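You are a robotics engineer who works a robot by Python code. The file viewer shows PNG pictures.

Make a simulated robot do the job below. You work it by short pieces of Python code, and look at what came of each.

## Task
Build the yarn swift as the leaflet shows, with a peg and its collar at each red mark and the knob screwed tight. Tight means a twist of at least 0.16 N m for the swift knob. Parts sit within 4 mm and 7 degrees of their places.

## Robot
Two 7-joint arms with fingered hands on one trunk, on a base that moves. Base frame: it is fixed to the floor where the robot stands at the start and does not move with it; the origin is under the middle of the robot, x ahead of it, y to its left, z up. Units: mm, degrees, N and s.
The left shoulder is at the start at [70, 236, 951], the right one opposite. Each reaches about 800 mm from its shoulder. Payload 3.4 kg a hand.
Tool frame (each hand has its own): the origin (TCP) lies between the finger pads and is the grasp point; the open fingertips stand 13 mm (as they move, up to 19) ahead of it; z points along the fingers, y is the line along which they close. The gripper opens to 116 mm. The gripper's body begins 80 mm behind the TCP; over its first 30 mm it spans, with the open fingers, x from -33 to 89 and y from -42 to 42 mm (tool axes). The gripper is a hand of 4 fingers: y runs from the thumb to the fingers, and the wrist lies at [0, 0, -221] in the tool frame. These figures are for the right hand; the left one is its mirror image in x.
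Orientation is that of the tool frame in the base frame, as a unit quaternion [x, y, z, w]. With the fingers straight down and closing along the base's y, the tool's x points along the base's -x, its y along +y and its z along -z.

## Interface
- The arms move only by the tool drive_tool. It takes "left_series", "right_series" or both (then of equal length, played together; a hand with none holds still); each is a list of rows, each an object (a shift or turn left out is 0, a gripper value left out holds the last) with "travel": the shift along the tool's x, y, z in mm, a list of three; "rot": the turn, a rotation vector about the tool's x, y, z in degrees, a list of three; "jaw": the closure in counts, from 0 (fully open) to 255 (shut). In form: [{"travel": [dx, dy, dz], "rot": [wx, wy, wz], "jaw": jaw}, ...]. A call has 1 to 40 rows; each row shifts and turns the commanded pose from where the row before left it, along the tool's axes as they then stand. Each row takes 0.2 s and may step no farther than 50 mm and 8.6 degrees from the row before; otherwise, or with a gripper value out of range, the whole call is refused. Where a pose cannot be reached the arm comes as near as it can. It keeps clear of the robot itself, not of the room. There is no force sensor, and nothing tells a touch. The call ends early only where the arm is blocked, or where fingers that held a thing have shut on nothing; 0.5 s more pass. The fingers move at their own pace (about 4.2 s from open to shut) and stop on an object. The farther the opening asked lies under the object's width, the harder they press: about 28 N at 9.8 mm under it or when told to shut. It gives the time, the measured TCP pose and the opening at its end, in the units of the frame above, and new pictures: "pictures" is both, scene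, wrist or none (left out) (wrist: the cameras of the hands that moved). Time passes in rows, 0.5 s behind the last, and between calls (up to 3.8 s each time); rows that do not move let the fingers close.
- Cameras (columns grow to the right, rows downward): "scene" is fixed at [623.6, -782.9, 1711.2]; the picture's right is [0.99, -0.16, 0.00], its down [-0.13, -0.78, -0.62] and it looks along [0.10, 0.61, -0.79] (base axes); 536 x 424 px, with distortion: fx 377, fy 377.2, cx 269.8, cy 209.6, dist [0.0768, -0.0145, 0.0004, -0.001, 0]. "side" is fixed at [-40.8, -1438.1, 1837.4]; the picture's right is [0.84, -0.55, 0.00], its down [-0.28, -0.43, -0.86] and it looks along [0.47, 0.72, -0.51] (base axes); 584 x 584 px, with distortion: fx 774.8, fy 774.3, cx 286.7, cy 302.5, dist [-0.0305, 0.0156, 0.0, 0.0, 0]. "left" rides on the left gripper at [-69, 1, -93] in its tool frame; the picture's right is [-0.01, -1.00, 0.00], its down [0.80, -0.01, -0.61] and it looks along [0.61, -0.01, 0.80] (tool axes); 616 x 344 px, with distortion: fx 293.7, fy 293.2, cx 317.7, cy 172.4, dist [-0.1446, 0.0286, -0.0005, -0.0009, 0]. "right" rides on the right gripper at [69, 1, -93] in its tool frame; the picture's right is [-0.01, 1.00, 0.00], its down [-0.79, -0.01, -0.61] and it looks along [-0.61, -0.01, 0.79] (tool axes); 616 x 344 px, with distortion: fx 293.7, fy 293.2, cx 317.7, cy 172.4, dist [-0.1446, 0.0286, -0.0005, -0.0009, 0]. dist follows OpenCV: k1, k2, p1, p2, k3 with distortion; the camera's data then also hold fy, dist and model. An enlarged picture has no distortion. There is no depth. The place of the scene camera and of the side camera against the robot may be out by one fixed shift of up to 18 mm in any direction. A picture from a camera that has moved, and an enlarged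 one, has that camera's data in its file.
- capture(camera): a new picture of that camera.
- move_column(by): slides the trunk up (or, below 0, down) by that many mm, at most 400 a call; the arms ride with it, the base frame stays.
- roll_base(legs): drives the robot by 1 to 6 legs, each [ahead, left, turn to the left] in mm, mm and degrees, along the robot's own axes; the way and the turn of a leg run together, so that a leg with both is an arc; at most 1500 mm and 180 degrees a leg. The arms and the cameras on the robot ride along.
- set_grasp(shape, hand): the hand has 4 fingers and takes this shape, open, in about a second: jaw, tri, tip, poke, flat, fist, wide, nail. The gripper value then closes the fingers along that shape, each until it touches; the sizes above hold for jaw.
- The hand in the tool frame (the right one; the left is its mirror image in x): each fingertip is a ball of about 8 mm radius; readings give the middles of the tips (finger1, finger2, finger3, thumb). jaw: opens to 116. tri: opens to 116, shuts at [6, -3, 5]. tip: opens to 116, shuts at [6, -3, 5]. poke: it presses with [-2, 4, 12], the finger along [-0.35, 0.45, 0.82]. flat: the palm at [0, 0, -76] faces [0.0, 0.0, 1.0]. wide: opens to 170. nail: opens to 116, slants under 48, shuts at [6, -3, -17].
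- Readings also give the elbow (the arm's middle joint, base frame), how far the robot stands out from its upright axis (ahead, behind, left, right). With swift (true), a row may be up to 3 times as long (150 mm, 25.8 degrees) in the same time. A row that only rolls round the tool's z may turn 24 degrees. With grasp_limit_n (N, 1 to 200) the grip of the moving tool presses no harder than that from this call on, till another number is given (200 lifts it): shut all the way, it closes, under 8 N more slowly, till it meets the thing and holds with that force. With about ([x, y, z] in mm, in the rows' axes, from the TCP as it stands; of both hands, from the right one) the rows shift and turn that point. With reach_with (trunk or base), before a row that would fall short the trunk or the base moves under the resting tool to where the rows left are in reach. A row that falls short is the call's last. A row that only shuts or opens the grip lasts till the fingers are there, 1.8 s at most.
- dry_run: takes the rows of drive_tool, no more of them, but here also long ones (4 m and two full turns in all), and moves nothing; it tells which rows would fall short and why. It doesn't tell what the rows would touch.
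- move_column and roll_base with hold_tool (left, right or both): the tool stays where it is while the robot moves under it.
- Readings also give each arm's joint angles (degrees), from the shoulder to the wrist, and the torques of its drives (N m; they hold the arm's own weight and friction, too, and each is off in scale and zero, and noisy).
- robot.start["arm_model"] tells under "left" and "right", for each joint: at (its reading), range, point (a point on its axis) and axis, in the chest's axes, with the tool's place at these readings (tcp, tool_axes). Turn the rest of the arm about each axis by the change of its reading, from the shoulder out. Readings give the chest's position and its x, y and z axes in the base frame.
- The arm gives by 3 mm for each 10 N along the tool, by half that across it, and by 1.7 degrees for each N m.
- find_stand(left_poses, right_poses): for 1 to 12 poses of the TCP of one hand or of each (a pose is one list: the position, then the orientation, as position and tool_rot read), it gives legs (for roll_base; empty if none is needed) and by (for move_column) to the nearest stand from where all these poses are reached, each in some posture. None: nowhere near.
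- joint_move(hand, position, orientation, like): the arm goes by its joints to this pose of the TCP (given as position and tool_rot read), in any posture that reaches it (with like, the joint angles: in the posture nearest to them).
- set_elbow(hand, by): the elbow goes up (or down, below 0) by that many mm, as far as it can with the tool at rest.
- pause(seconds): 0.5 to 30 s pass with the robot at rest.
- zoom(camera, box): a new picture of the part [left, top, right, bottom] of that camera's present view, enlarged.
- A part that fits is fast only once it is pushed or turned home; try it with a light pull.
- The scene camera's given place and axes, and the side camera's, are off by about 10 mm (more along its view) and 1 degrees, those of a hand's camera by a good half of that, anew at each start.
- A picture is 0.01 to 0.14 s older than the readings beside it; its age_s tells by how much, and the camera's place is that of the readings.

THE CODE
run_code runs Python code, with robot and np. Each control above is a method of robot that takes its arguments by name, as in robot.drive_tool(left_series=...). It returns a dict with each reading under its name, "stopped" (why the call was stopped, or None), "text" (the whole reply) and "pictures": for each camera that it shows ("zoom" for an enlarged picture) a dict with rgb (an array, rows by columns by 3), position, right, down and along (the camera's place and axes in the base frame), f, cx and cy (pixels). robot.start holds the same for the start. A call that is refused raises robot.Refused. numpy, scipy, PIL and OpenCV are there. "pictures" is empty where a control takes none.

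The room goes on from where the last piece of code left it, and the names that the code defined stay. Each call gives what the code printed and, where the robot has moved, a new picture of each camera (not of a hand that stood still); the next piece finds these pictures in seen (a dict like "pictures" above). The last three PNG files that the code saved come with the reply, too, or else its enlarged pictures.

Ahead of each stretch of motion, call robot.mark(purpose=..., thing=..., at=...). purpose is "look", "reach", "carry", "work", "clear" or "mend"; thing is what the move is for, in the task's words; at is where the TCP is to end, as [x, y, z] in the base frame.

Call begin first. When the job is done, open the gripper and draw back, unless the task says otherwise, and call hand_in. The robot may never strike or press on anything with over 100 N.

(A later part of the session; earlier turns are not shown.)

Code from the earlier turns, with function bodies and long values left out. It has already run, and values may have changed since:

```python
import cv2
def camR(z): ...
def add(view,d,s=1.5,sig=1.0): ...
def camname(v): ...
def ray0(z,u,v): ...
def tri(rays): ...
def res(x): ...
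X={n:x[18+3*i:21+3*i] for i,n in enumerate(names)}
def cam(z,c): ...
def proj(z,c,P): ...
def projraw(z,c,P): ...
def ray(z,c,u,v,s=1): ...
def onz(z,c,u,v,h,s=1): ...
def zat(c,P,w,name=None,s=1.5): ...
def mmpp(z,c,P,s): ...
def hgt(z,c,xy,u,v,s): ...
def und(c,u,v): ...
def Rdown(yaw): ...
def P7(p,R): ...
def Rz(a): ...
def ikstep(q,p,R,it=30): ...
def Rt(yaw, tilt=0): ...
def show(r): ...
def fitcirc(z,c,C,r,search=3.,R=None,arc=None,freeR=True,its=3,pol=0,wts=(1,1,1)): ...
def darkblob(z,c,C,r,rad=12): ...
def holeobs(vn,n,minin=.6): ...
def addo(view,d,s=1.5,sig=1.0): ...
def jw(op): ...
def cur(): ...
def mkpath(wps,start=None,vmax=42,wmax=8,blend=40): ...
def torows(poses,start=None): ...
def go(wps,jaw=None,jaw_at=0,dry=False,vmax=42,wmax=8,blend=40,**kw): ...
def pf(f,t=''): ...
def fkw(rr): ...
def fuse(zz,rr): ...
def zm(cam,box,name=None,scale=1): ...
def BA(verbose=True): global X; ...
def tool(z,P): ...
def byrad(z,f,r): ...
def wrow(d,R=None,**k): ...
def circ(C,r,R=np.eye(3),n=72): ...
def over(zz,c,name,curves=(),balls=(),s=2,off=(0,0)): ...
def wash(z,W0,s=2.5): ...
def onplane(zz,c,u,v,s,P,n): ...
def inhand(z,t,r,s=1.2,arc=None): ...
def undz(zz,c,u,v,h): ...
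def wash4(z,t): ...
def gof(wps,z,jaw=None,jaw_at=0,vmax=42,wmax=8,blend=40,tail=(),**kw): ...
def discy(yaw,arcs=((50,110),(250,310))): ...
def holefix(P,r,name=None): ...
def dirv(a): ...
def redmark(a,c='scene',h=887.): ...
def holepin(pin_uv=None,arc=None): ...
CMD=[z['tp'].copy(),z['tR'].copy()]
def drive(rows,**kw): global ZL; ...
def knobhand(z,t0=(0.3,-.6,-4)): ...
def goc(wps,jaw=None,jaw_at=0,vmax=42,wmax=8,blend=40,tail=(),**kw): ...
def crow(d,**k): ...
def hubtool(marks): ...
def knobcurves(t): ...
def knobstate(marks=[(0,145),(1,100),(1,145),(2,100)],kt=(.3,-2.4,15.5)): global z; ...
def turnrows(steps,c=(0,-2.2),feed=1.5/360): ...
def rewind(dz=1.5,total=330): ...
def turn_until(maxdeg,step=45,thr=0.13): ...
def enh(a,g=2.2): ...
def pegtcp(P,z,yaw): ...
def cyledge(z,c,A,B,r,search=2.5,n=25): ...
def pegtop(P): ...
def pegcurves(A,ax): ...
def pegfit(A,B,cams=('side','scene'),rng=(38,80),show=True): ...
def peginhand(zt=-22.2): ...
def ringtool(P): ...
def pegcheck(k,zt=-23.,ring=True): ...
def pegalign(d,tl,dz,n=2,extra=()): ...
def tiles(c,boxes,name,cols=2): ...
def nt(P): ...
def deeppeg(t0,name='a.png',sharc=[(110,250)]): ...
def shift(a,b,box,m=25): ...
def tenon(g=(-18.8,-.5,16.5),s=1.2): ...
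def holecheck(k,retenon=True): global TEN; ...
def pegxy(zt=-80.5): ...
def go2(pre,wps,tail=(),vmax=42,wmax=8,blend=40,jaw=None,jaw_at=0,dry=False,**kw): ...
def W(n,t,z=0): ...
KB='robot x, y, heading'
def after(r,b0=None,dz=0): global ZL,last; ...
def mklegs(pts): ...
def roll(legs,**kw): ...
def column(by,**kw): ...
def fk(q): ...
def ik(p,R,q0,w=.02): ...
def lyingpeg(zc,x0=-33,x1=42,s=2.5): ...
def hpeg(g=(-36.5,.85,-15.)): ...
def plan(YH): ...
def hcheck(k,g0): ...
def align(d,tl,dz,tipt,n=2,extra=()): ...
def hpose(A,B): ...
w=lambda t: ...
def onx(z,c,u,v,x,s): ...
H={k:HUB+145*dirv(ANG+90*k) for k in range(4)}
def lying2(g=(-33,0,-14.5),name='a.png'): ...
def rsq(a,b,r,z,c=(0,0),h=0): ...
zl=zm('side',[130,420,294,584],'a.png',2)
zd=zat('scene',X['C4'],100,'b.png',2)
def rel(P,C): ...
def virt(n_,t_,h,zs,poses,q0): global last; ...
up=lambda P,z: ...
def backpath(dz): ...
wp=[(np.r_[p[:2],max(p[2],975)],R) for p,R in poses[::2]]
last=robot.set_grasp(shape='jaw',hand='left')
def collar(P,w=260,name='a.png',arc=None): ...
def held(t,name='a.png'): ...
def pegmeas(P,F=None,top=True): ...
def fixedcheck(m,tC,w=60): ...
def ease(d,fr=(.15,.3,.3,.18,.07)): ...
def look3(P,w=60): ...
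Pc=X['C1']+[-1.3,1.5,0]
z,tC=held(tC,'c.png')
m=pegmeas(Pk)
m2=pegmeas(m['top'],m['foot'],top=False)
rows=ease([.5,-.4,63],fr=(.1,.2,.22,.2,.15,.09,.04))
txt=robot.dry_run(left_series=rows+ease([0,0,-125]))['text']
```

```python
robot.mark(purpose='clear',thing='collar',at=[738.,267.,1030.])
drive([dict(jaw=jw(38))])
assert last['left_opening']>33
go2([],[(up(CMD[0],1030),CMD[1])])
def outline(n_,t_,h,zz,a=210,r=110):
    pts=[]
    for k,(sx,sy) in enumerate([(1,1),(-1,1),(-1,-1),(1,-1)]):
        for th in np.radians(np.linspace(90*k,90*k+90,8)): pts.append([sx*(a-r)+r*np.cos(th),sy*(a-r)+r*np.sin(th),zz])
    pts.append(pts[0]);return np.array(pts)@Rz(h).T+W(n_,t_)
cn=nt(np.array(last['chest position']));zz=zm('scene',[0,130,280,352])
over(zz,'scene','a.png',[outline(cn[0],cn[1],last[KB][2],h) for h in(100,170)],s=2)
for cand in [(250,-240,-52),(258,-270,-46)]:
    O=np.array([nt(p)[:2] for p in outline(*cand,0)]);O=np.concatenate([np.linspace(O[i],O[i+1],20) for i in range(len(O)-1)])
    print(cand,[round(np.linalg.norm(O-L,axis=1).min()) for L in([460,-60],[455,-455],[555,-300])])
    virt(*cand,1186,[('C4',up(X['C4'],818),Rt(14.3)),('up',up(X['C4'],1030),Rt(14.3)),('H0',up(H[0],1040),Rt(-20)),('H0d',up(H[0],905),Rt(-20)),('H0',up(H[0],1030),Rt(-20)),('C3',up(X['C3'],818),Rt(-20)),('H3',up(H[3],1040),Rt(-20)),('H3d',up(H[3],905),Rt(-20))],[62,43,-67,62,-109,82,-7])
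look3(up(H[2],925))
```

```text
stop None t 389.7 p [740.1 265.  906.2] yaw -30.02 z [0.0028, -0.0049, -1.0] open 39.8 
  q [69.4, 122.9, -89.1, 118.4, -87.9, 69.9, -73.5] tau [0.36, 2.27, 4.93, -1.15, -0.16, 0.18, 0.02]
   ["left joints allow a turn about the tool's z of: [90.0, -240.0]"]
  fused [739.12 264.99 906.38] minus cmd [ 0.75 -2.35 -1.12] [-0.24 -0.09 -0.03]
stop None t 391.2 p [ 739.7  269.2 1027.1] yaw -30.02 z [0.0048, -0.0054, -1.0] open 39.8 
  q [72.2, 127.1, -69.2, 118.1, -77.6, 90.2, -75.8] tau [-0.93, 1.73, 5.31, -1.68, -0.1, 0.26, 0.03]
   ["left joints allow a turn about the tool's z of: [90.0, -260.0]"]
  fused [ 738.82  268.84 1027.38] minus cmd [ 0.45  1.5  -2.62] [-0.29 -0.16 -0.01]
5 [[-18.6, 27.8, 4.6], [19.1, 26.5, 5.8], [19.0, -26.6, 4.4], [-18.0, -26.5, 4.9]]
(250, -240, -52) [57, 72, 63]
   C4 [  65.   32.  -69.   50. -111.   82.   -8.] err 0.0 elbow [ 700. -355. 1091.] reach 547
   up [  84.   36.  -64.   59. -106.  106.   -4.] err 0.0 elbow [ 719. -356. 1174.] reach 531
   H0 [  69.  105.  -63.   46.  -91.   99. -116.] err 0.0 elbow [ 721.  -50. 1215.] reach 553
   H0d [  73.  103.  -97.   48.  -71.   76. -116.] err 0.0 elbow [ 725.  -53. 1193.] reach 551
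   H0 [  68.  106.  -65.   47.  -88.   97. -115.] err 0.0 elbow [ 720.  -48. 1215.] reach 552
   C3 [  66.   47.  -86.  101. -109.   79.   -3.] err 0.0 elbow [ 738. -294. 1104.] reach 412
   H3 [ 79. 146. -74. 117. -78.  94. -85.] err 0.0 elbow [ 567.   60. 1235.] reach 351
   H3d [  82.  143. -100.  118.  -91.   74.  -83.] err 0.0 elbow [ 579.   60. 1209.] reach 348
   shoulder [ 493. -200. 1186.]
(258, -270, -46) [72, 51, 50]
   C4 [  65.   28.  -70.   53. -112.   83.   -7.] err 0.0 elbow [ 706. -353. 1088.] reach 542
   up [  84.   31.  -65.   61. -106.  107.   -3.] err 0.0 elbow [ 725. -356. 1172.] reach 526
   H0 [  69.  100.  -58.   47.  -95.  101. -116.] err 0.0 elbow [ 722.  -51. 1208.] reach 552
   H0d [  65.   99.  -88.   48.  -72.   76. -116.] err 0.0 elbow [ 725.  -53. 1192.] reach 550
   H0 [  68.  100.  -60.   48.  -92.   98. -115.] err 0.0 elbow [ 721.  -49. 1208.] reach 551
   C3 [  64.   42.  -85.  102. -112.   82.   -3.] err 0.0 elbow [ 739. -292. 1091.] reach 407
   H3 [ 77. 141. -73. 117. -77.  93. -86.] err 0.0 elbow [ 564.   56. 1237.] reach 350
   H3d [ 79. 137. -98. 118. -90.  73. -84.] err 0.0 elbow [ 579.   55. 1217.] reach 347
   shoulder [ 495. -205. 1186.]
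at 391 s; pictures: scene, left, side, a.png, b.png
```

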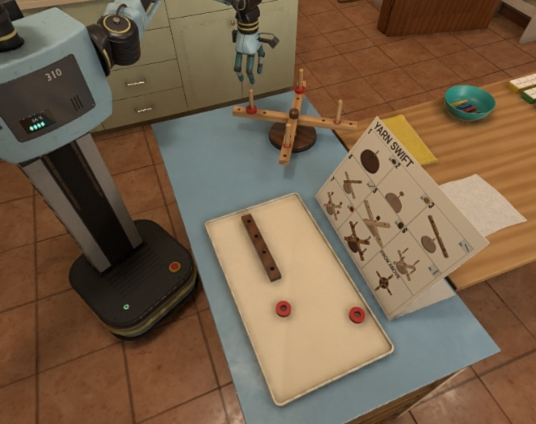

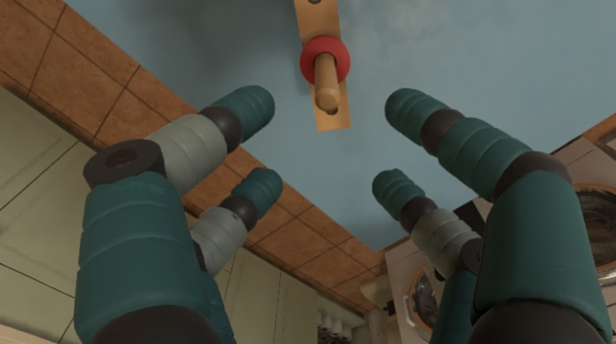

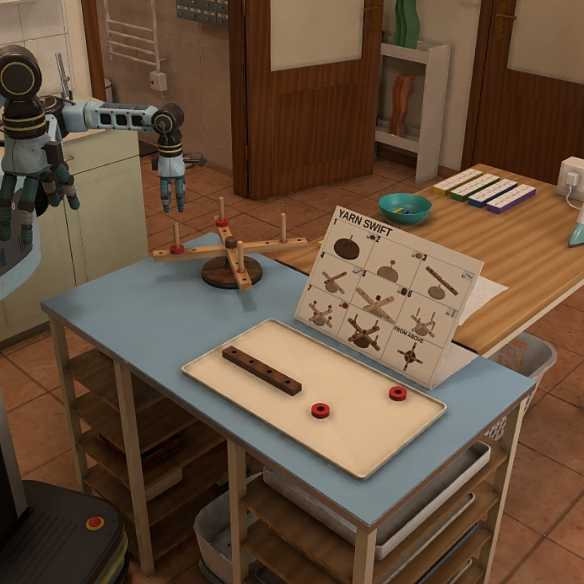

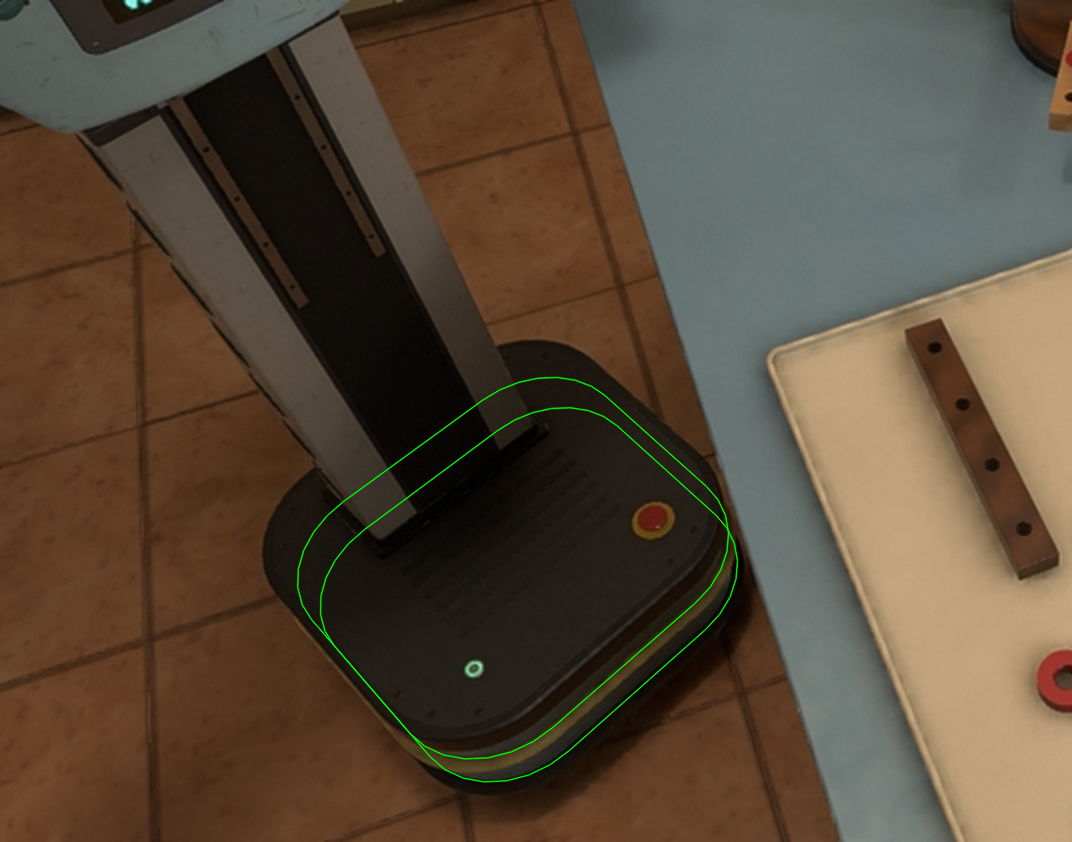

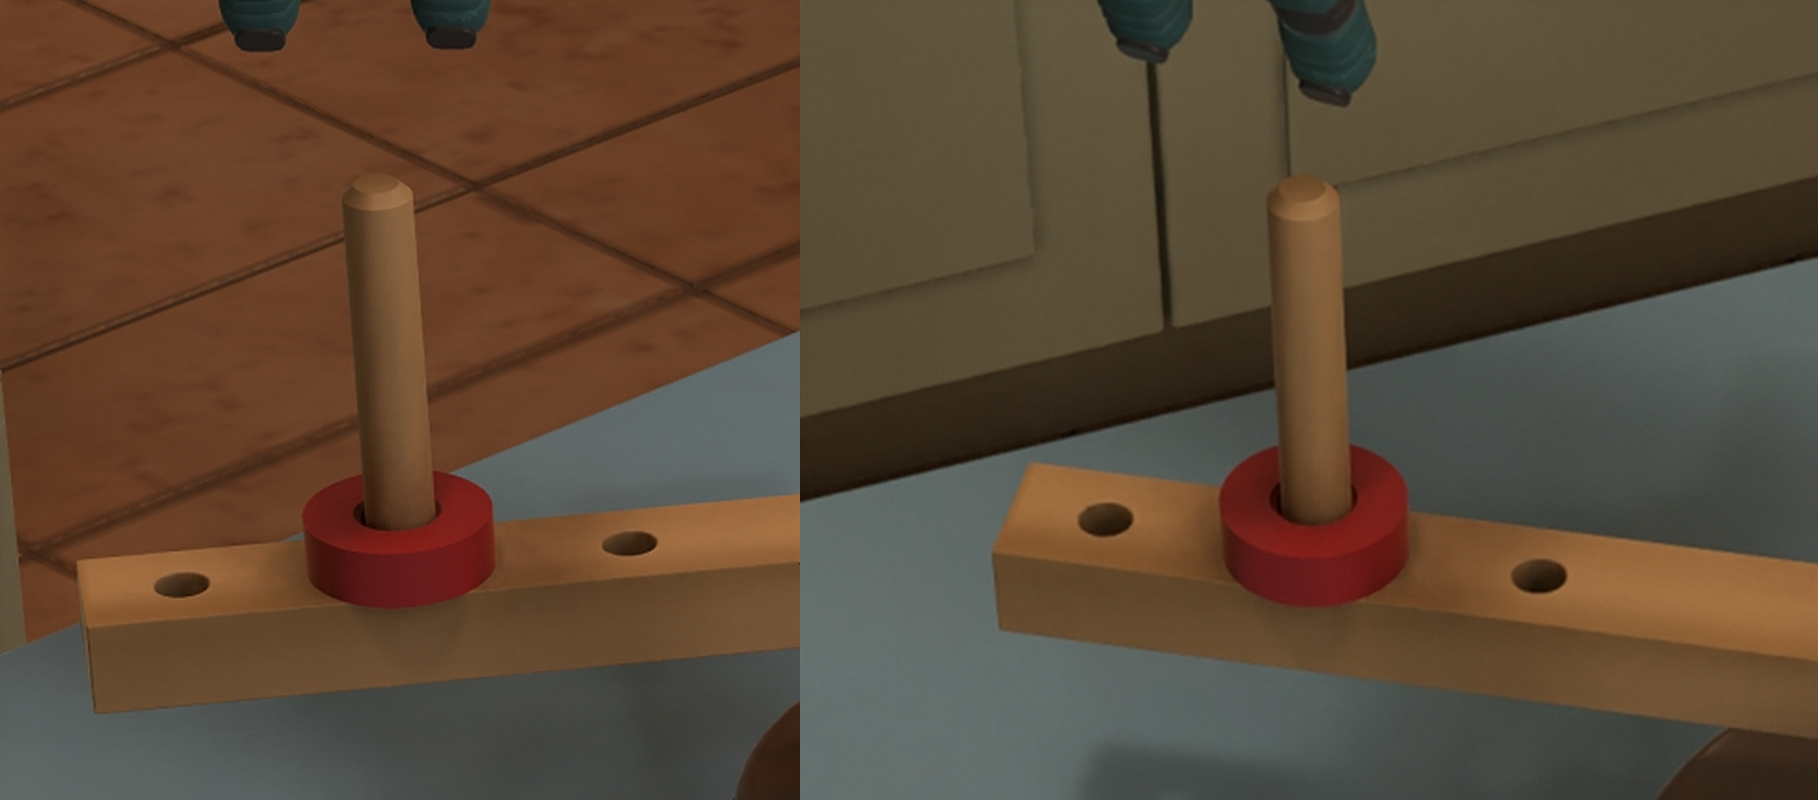

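```python
robot.mark(purpose='reach',thing='collar',at=[898.,-458.,818.])
roll(mklegs([(186,-170,None),(252,-264,-46)]))
print(nt(np.array(last['chest position'])),'shoulder',nt(fk(last['left_joint angles'])[2][1]))
assert last['stopped'] is None
CMD[0]=ZL['tp']+[0,0,2.]
Pc=X['C4']+[-1.3,2,0]
wp=[(W(770,-330,1025),Rt(-12)),(up(Pc,915),Rt(14.3)),(up(Pc,845),Rt(14.3))]
go2([],wp+[(up(Pc,817),Rt(14.3)),(up(Pc,900),Rt(14.3))],dry=True)
go2([],wp,vmax=45)
z,f=collar(X['C4'])
```

```text
stop stopped in leg 2: the robot was blocked; the commanded pose is now the measured one t 395.9 base [298.4, -196.7, -46.8] [ 247. -258.    0.] tcp [ 852.28   -1.88 1026.55] minus cmd [ 0.19 -1.66 -3.45] q [72.2, 127.2, -69.2, 118.1, -77.5, 90.2, -75.8]
[ 251. -260. 1187.] shoulder [ 489. -198. 1186.]
Traceback (most recent call last):
  File "code193", line 4, in <module>
    assert last['stopped'] is None
           ^^^^^^^^^^^^^^^^^^^^^^^
AssertionError
at 396 s; pictures: scene, right, left, side
```

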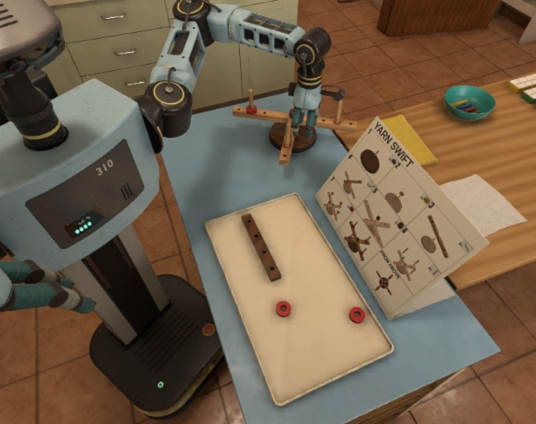

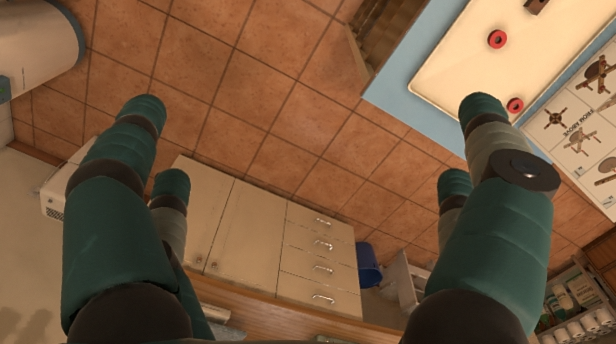

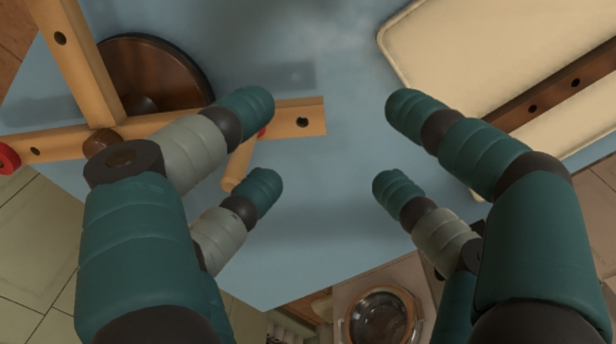

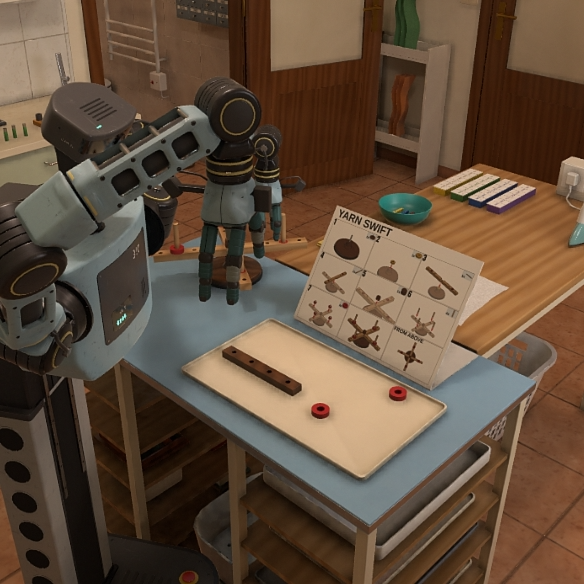

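```python
print(last['text'])
zl2=zm('side',[130,420,294,584],'a.png',1.7)
zd2=zat('scene',X['C4'],100)
def pc(a,b,box):
    l,t,r,bb=box;g=lambda z:cv2.cvtColor(z['rgb'],cv2.COLOR_RGB2GRAY).astype(np.float32)[t:bb,l:r]
    return cv2.phaseCorrelate(g(a),g(b),cv2.createHanningWindow((r-l,bb-t),cv2.CV_32F))
print('basket',pc(zl,zl2,(215,240,350,420)),'leg R',pc(zl,zl2,(335,60,470,460)),'tray',pc(zd,zd2,(200,100,500,400)))
zz=zm('scene',[60,250,280,424],'b.png',2)
zm('right',[280,0,440,90],'c.png',1.6);
```

```text
time_s: 395.9
left_position: [851.7, -2.3, 1026.6]
left_tool_rot: [0.22, 0.976, -0.001, 0.0]
left_opening: 39.8
left_shape: jaw
left_fingertips: [[-18.6, 27.8, 4.6], [19.1, 26.5, 5.8], [19.0, -26.6, 4.4], [-18.0, -26.5, 4.9]]
left_joint angles: [72.2, 127.2, -69.2, 118.1, -77.5, 90.2, -75.8]
left_joint torques: [0.48, 2.37, 4.98, -1.13, -0.09, 0.16, -0.03]
left_elbow: [597.7, 169.6, 1241.2]
right_position: [409.3, -626.5, 1332.0]
right_tool_rot: [0.398, 0.918, 0.0, 0.001]
right_opening: 115.6
right_shape: jaw
right_fingertips: [[19.2, 66.2, 4.5], [-18.4, 65.2, 5.0], [-18.8, -66.0, 5.2], [18.7, -65.3, 5.5]]
right_joint angles: [-18.8, 146.0, 56.3, 78.7, -38.0, 113.9, 128.6]
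right_joint torques: [9.07, 1.89, 3.38, -3.58, 0.12, 0.05, 0.03]
right_elbow: [140.3, -571.1, 1407.8]
trunk travel left (down, up): [-693.0, 247.0]
robot x, y, heading: [298.4, -196.7, -46.8]
stands out: [437.0, 263.0, 605.0, 444.0]
chest position: [302.5, -198.2, 1186.7]
chest axes: [[0.6864, -0.7272, -0.003], [0.7272, 0.6864, -0.0016], [0.0032, -0.0011, 1.0]]
stopped in leg 2: the robot was blocked; the commanded pose is now the measured one
basket ((0.5369983680156167, -0.050750872206094755), 0.8535866001898369) leg R ((0.5486014249867992, -0.062286051676892384), 0.9388308096991645) tray ((0.03840256528997088, 0.002333161707696263), 0.914640072801378)
at 396 s; pictures: a.png, b.png, c.png
```

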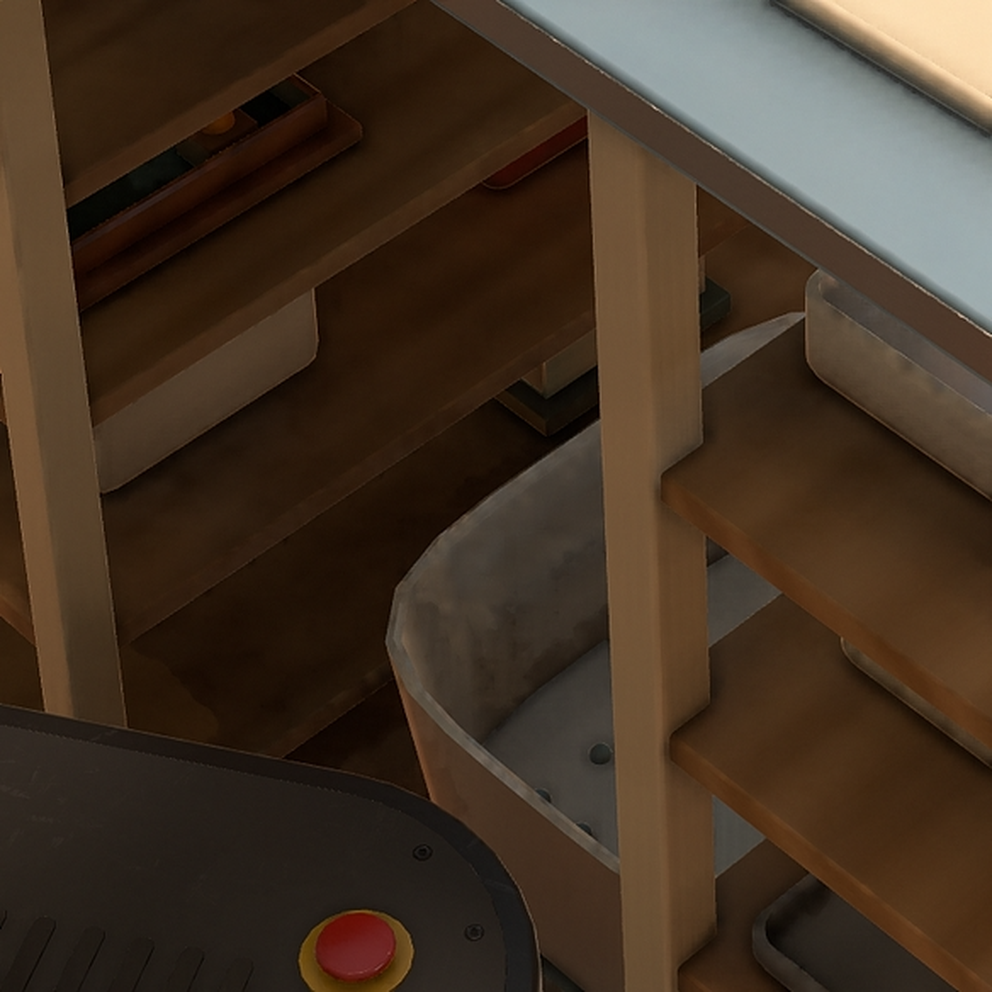

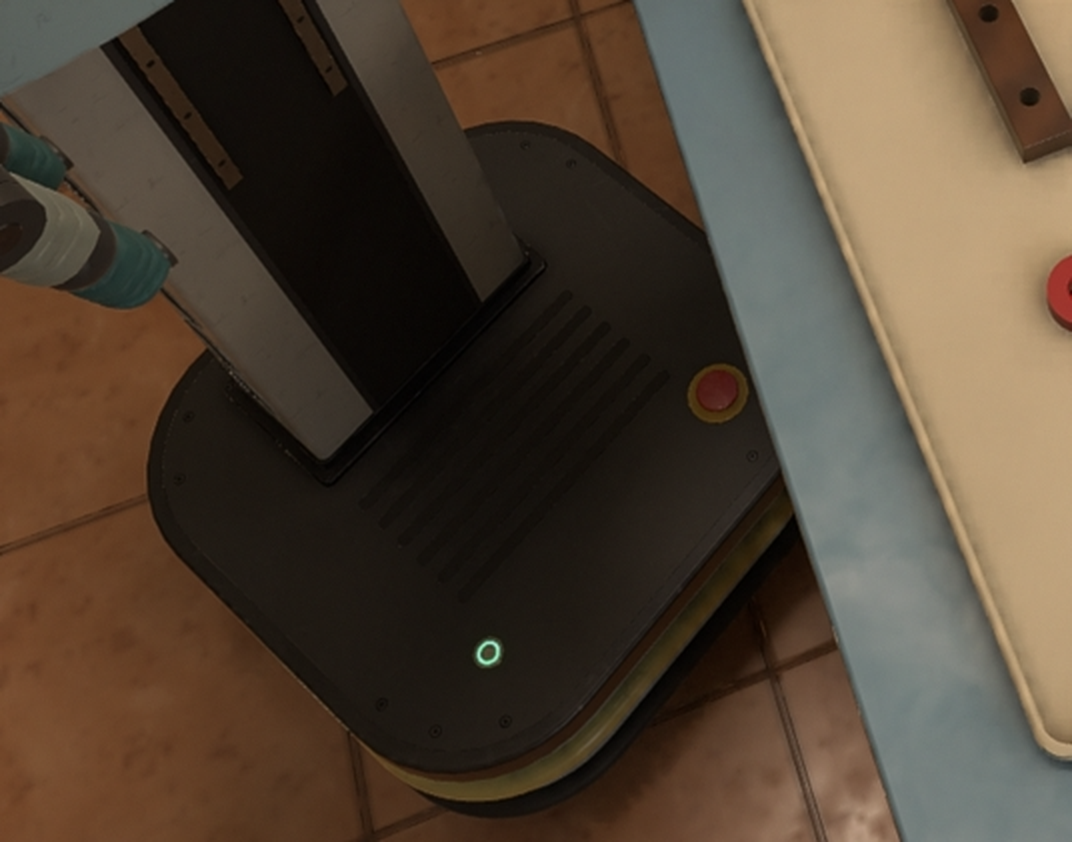

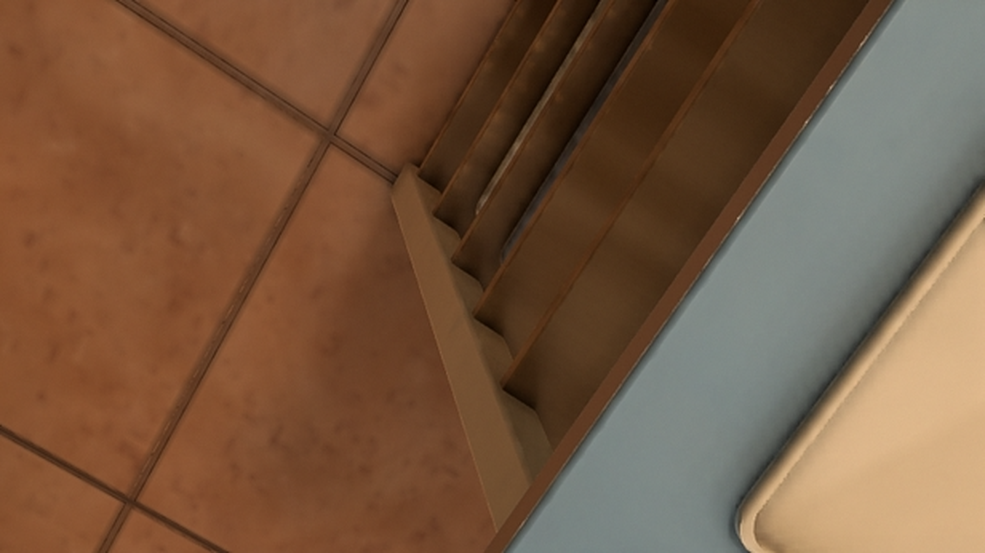

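```python
CMD[0]=ZL['tp'].copy();CMD[1]=ZL['tR'].copy()
Pc=X['C4'].copy()
wp=[(W(770,-330,1025),Rt(-12)),(up(Pc,915),Rt(14.3)),(up(Pc,845),Rt(14.3))]
go2([],wp+[(up(Pc,815),Rt(14.3)),(up(Pc,900),Rt(14.3))],dry=True,blend=1)
go2([],wp,vmax=45)
z,f=collar(X['C4'])
```

```text
18 every row is in reach
left fingertips at the last pose, as now bent (base frame): [[910.0, -425.0, 897.0], [873.0, -436.0, 896.0], [886.0, -488.0, 897.0], [922.0, -479.0, 897.0]]
stop None t 400.1 p [ 900.3 -458.5  846.6] yaw 14.48 z [0.0022, -0.0017, -1.0] open 39.4 
  q [67.9, 28.8, -69.0, 53.2, -111.4, 85.7, -7.4] tau [19.1, 0.86, 3.87, 0.79, -0.14, 0.19, 0.08]
   ["left joints allow a turn about the tool's z of: [160.0, -180.0]"]
  fused [ 899.89 -458.53  846.71] minus cmd [ 1.32 -0.96  1.71] [-0.11 -0.18  0.14]
15 [[-18.6, 27.8, 4.6], [19.1, 26.5, 5.8], [19.0, -26.6, 4.4], [-18.0, -26.5, 4.9]]
exp [ 1.12  1.34 30.8 ] | outer [ 2.44  1.39 30.8 ] inl 1.00 | full [ 2.41  1.37 30.8 ] r 19.03 inl 1.00 byrad [ 2.32  1.38 30.64] | hole [ 2.7   0.99 30.8 ] r 8.54 inl 0.78
at 400 s; pictures: scene, right, left, side, a.png
```

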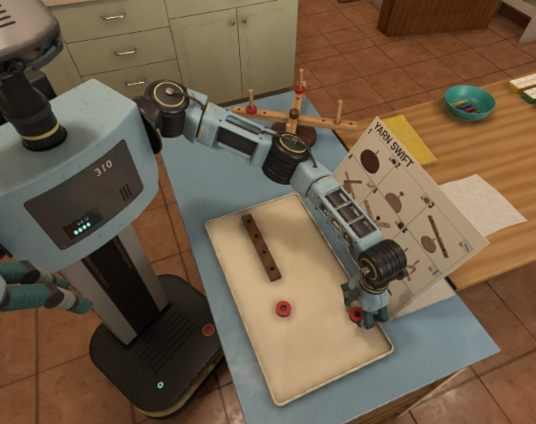

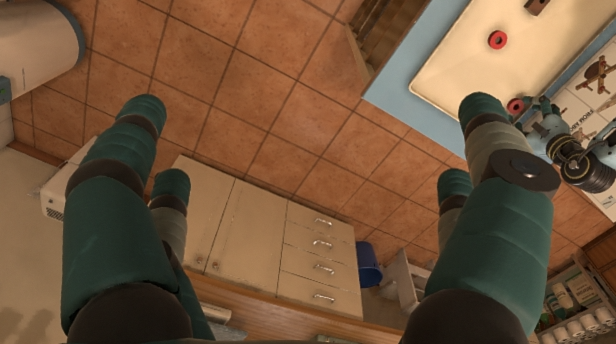

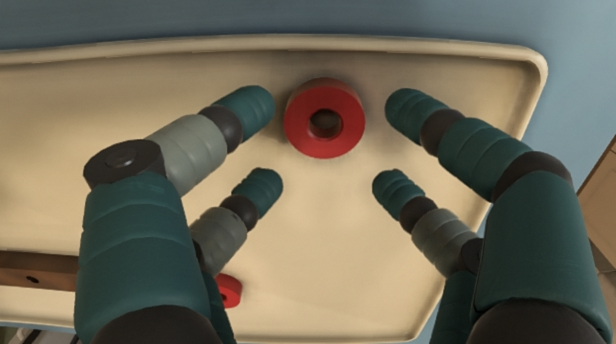

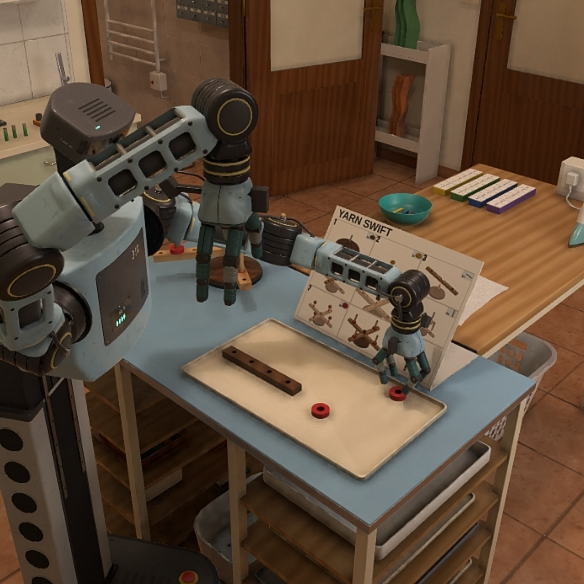

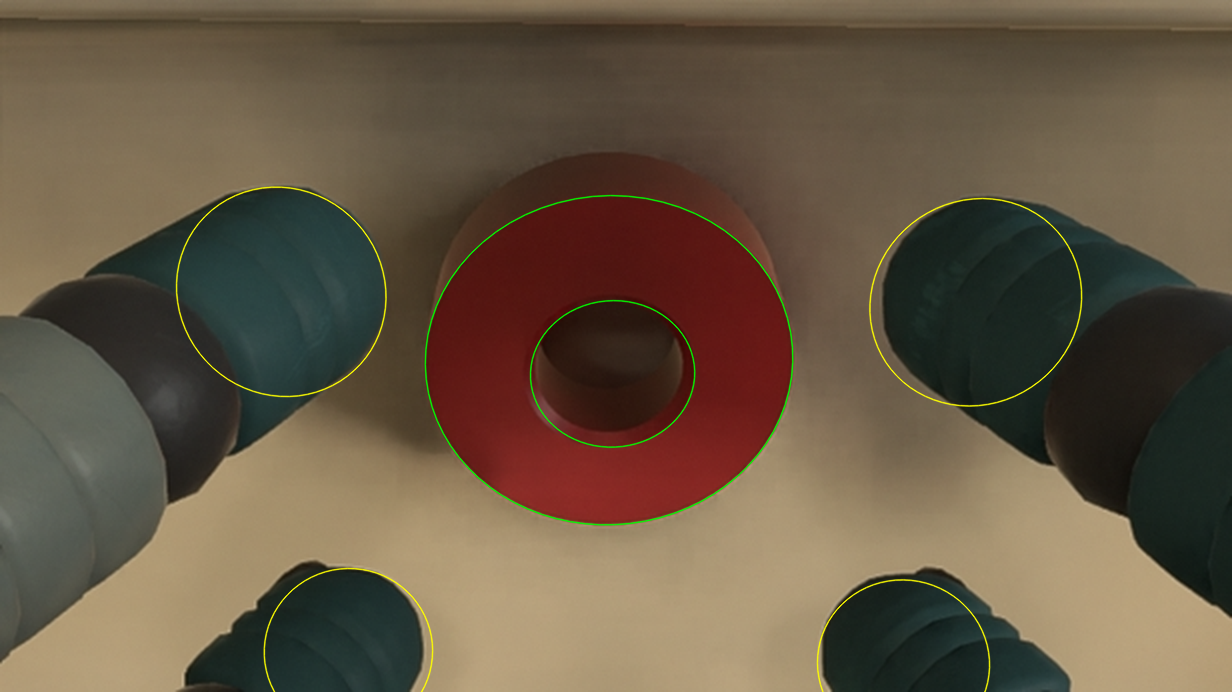

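```python
drive([dict(travel=[2,.7,10]),dict(travel=[1.3,.5,10.3]),dict(travel=[0,0,5.6]),dict(travel=[0,0,2.8])])
z,f=collar(f['C'])
print(last['left_fingertips'],nt(np.array(last['left_elbow'])))
look3(up(X['C4'],825))
```

```text
stop None t 401.1 p [ 896.1 -457.2  819. ] yaw 14.48 z [0.0022, -0.0017, -1.0] open 39.8 
  q [65.5, 27.8, -69.8, 51.5, -112.0, 82.5, -7.8] tau [17.19, 0.84, 3.32, 0.62, -0.2, 0.01, 0.01]
   ["left joints allow a turn about the tool's z of: [160.0, -180.0]"]
  fused [ 895.76 -457.39  818.94] minus cmd [ 0.69 -0.17  2.64] [-0.16 -0.14  0.19]
exp [-1.38 -0.83  3.05] | outer [-1.46 -1.2   3.05] inl 1.00 | full [-1.56 -1.21  3.05] r 19.08 inl 1.00 byrad [-1.82 -1.18  2.66] | hole [-1.22 -1.23  3.05] r 8.70 inl 0.72
[[-18.6, 27.8, 4.6], [19.1, 26.5, 5.8], [19.0, -26.6, 4.4], [-18.0, -26.5, 4.9]] [ 695. -352. 1092.]
at 401 s; pictures: scene, left, side, a.png, b.png
```

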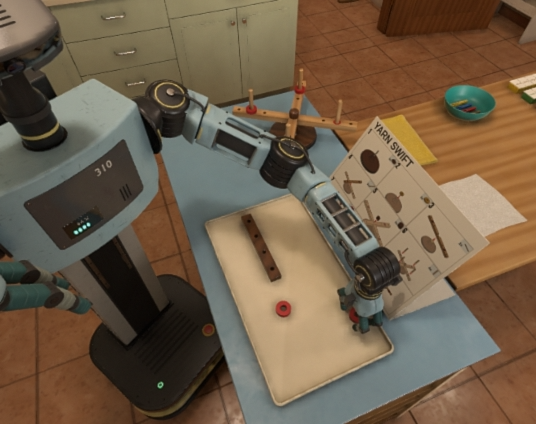

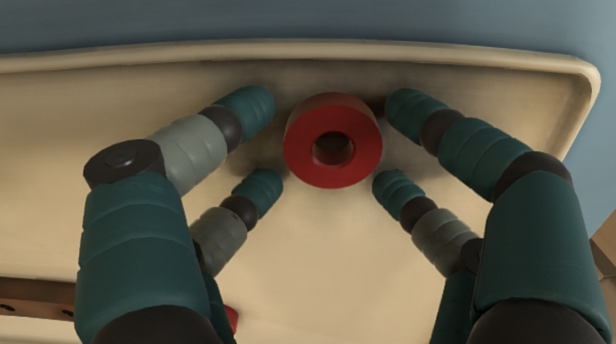

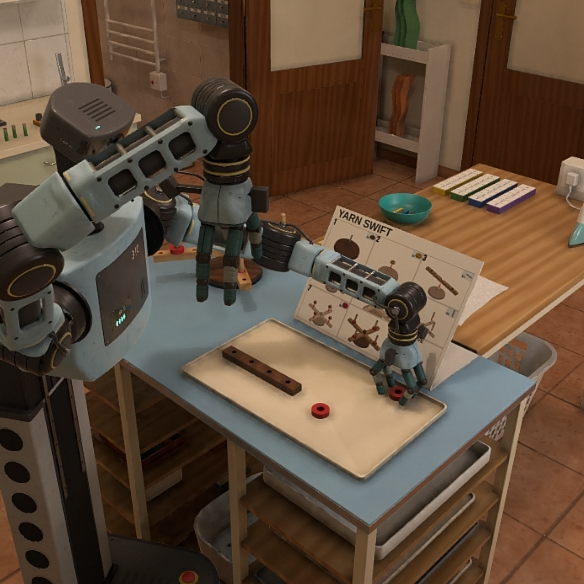

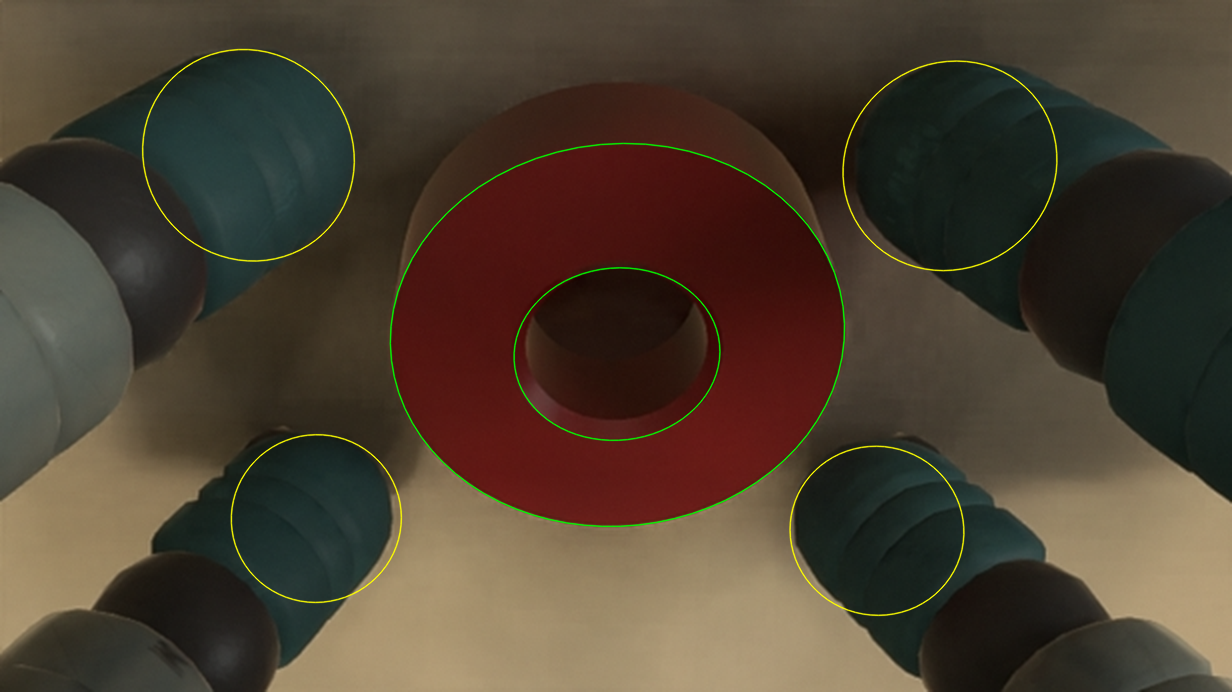

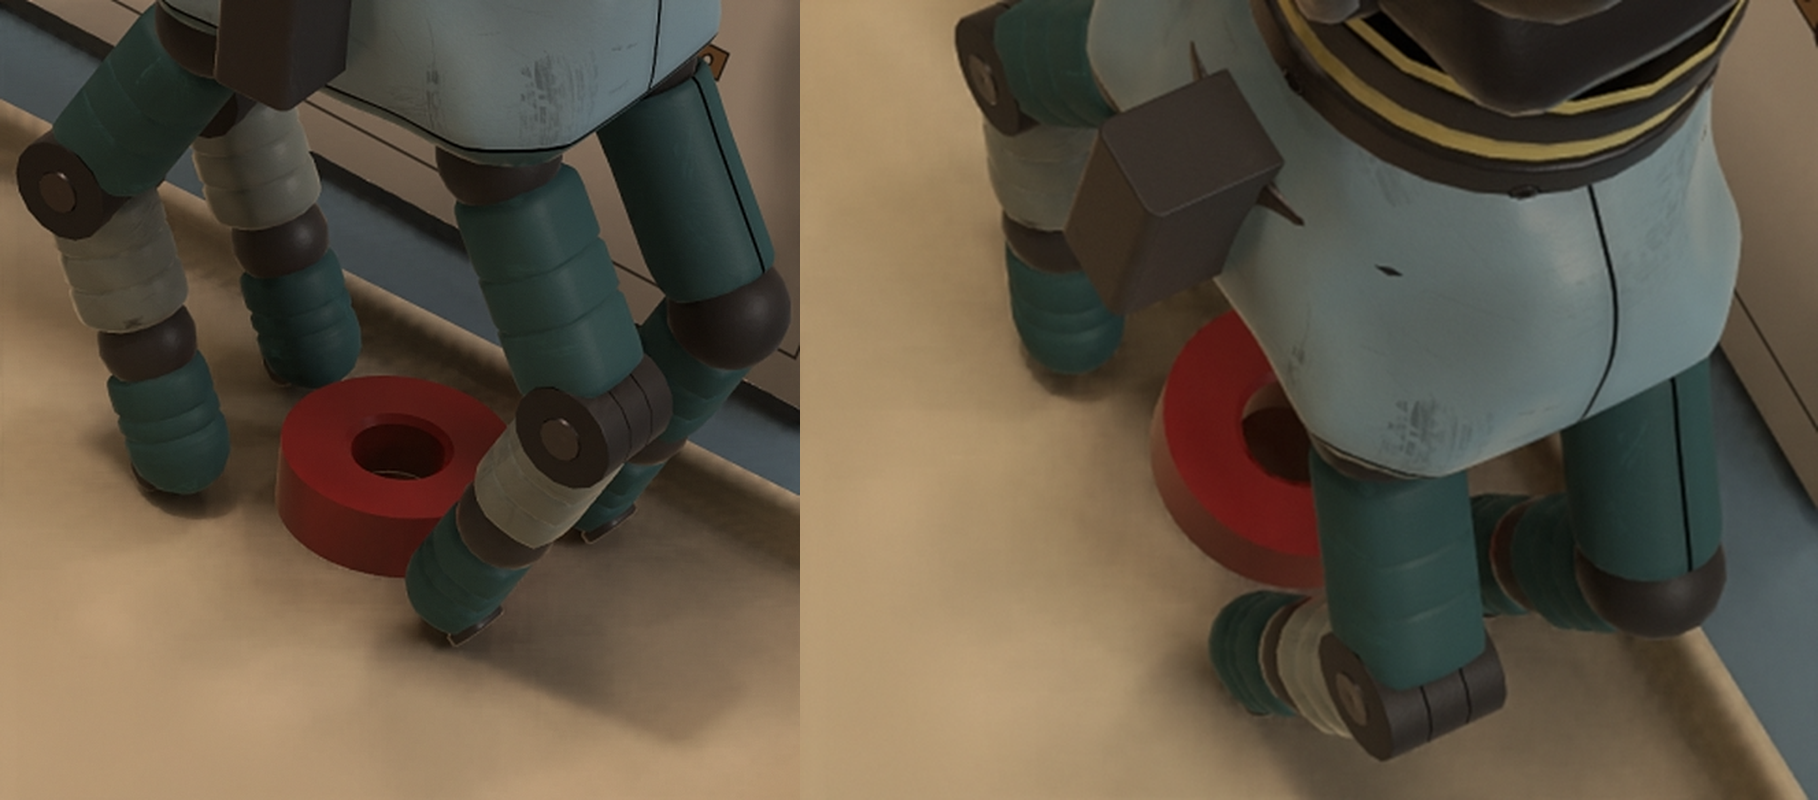

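```python
drive([dict(jaw=255)],grasp_limit_n=8)
print(last['left_fingertips'],last['left_opening'])
z,tC=held(np.array([0,1.,2.2]))
look3(up(X['C4'],825))
```

```text
stop None t 403.7 p [ 896.  -455.7  818.4] yaw 14.48 z [0.0003, -0.002, -1.0] open 10.8 
  q [65.5, 27.8, -69.8, 51.3, -111.9, 82.5, -7.9] tau [17.84, 0.58, 3.04, 0.35, -0.29, -0.08, 0.02]
   ["left joints allow a turn about the tool's z of: [160.0, -180.0]"]
  fused [ 895.95 -455.9   817.93] minus cmd [0.87 1.32 1.63] [-0.14 -0.06  0.15]
[[-19.4, 9.5, 2.7], [19.2, 23.8, 3.2], [19.6, -15.2, 4.0], [-19.7, -2.9, 3.1]] 10.8
exp [0.  1.  2.2] | outer [1.6  3.84 2.2 ] inl 0.30 | full [1.84 4.   2.2 ] r 19.00 inl 0.52 byrad [1.84 4.   2.2 ] | hole [2.34 3.9  2.2 ] r 9.27 inl 0.60
at 404 s; pictures: scene, left, side, a.png, b.png
```

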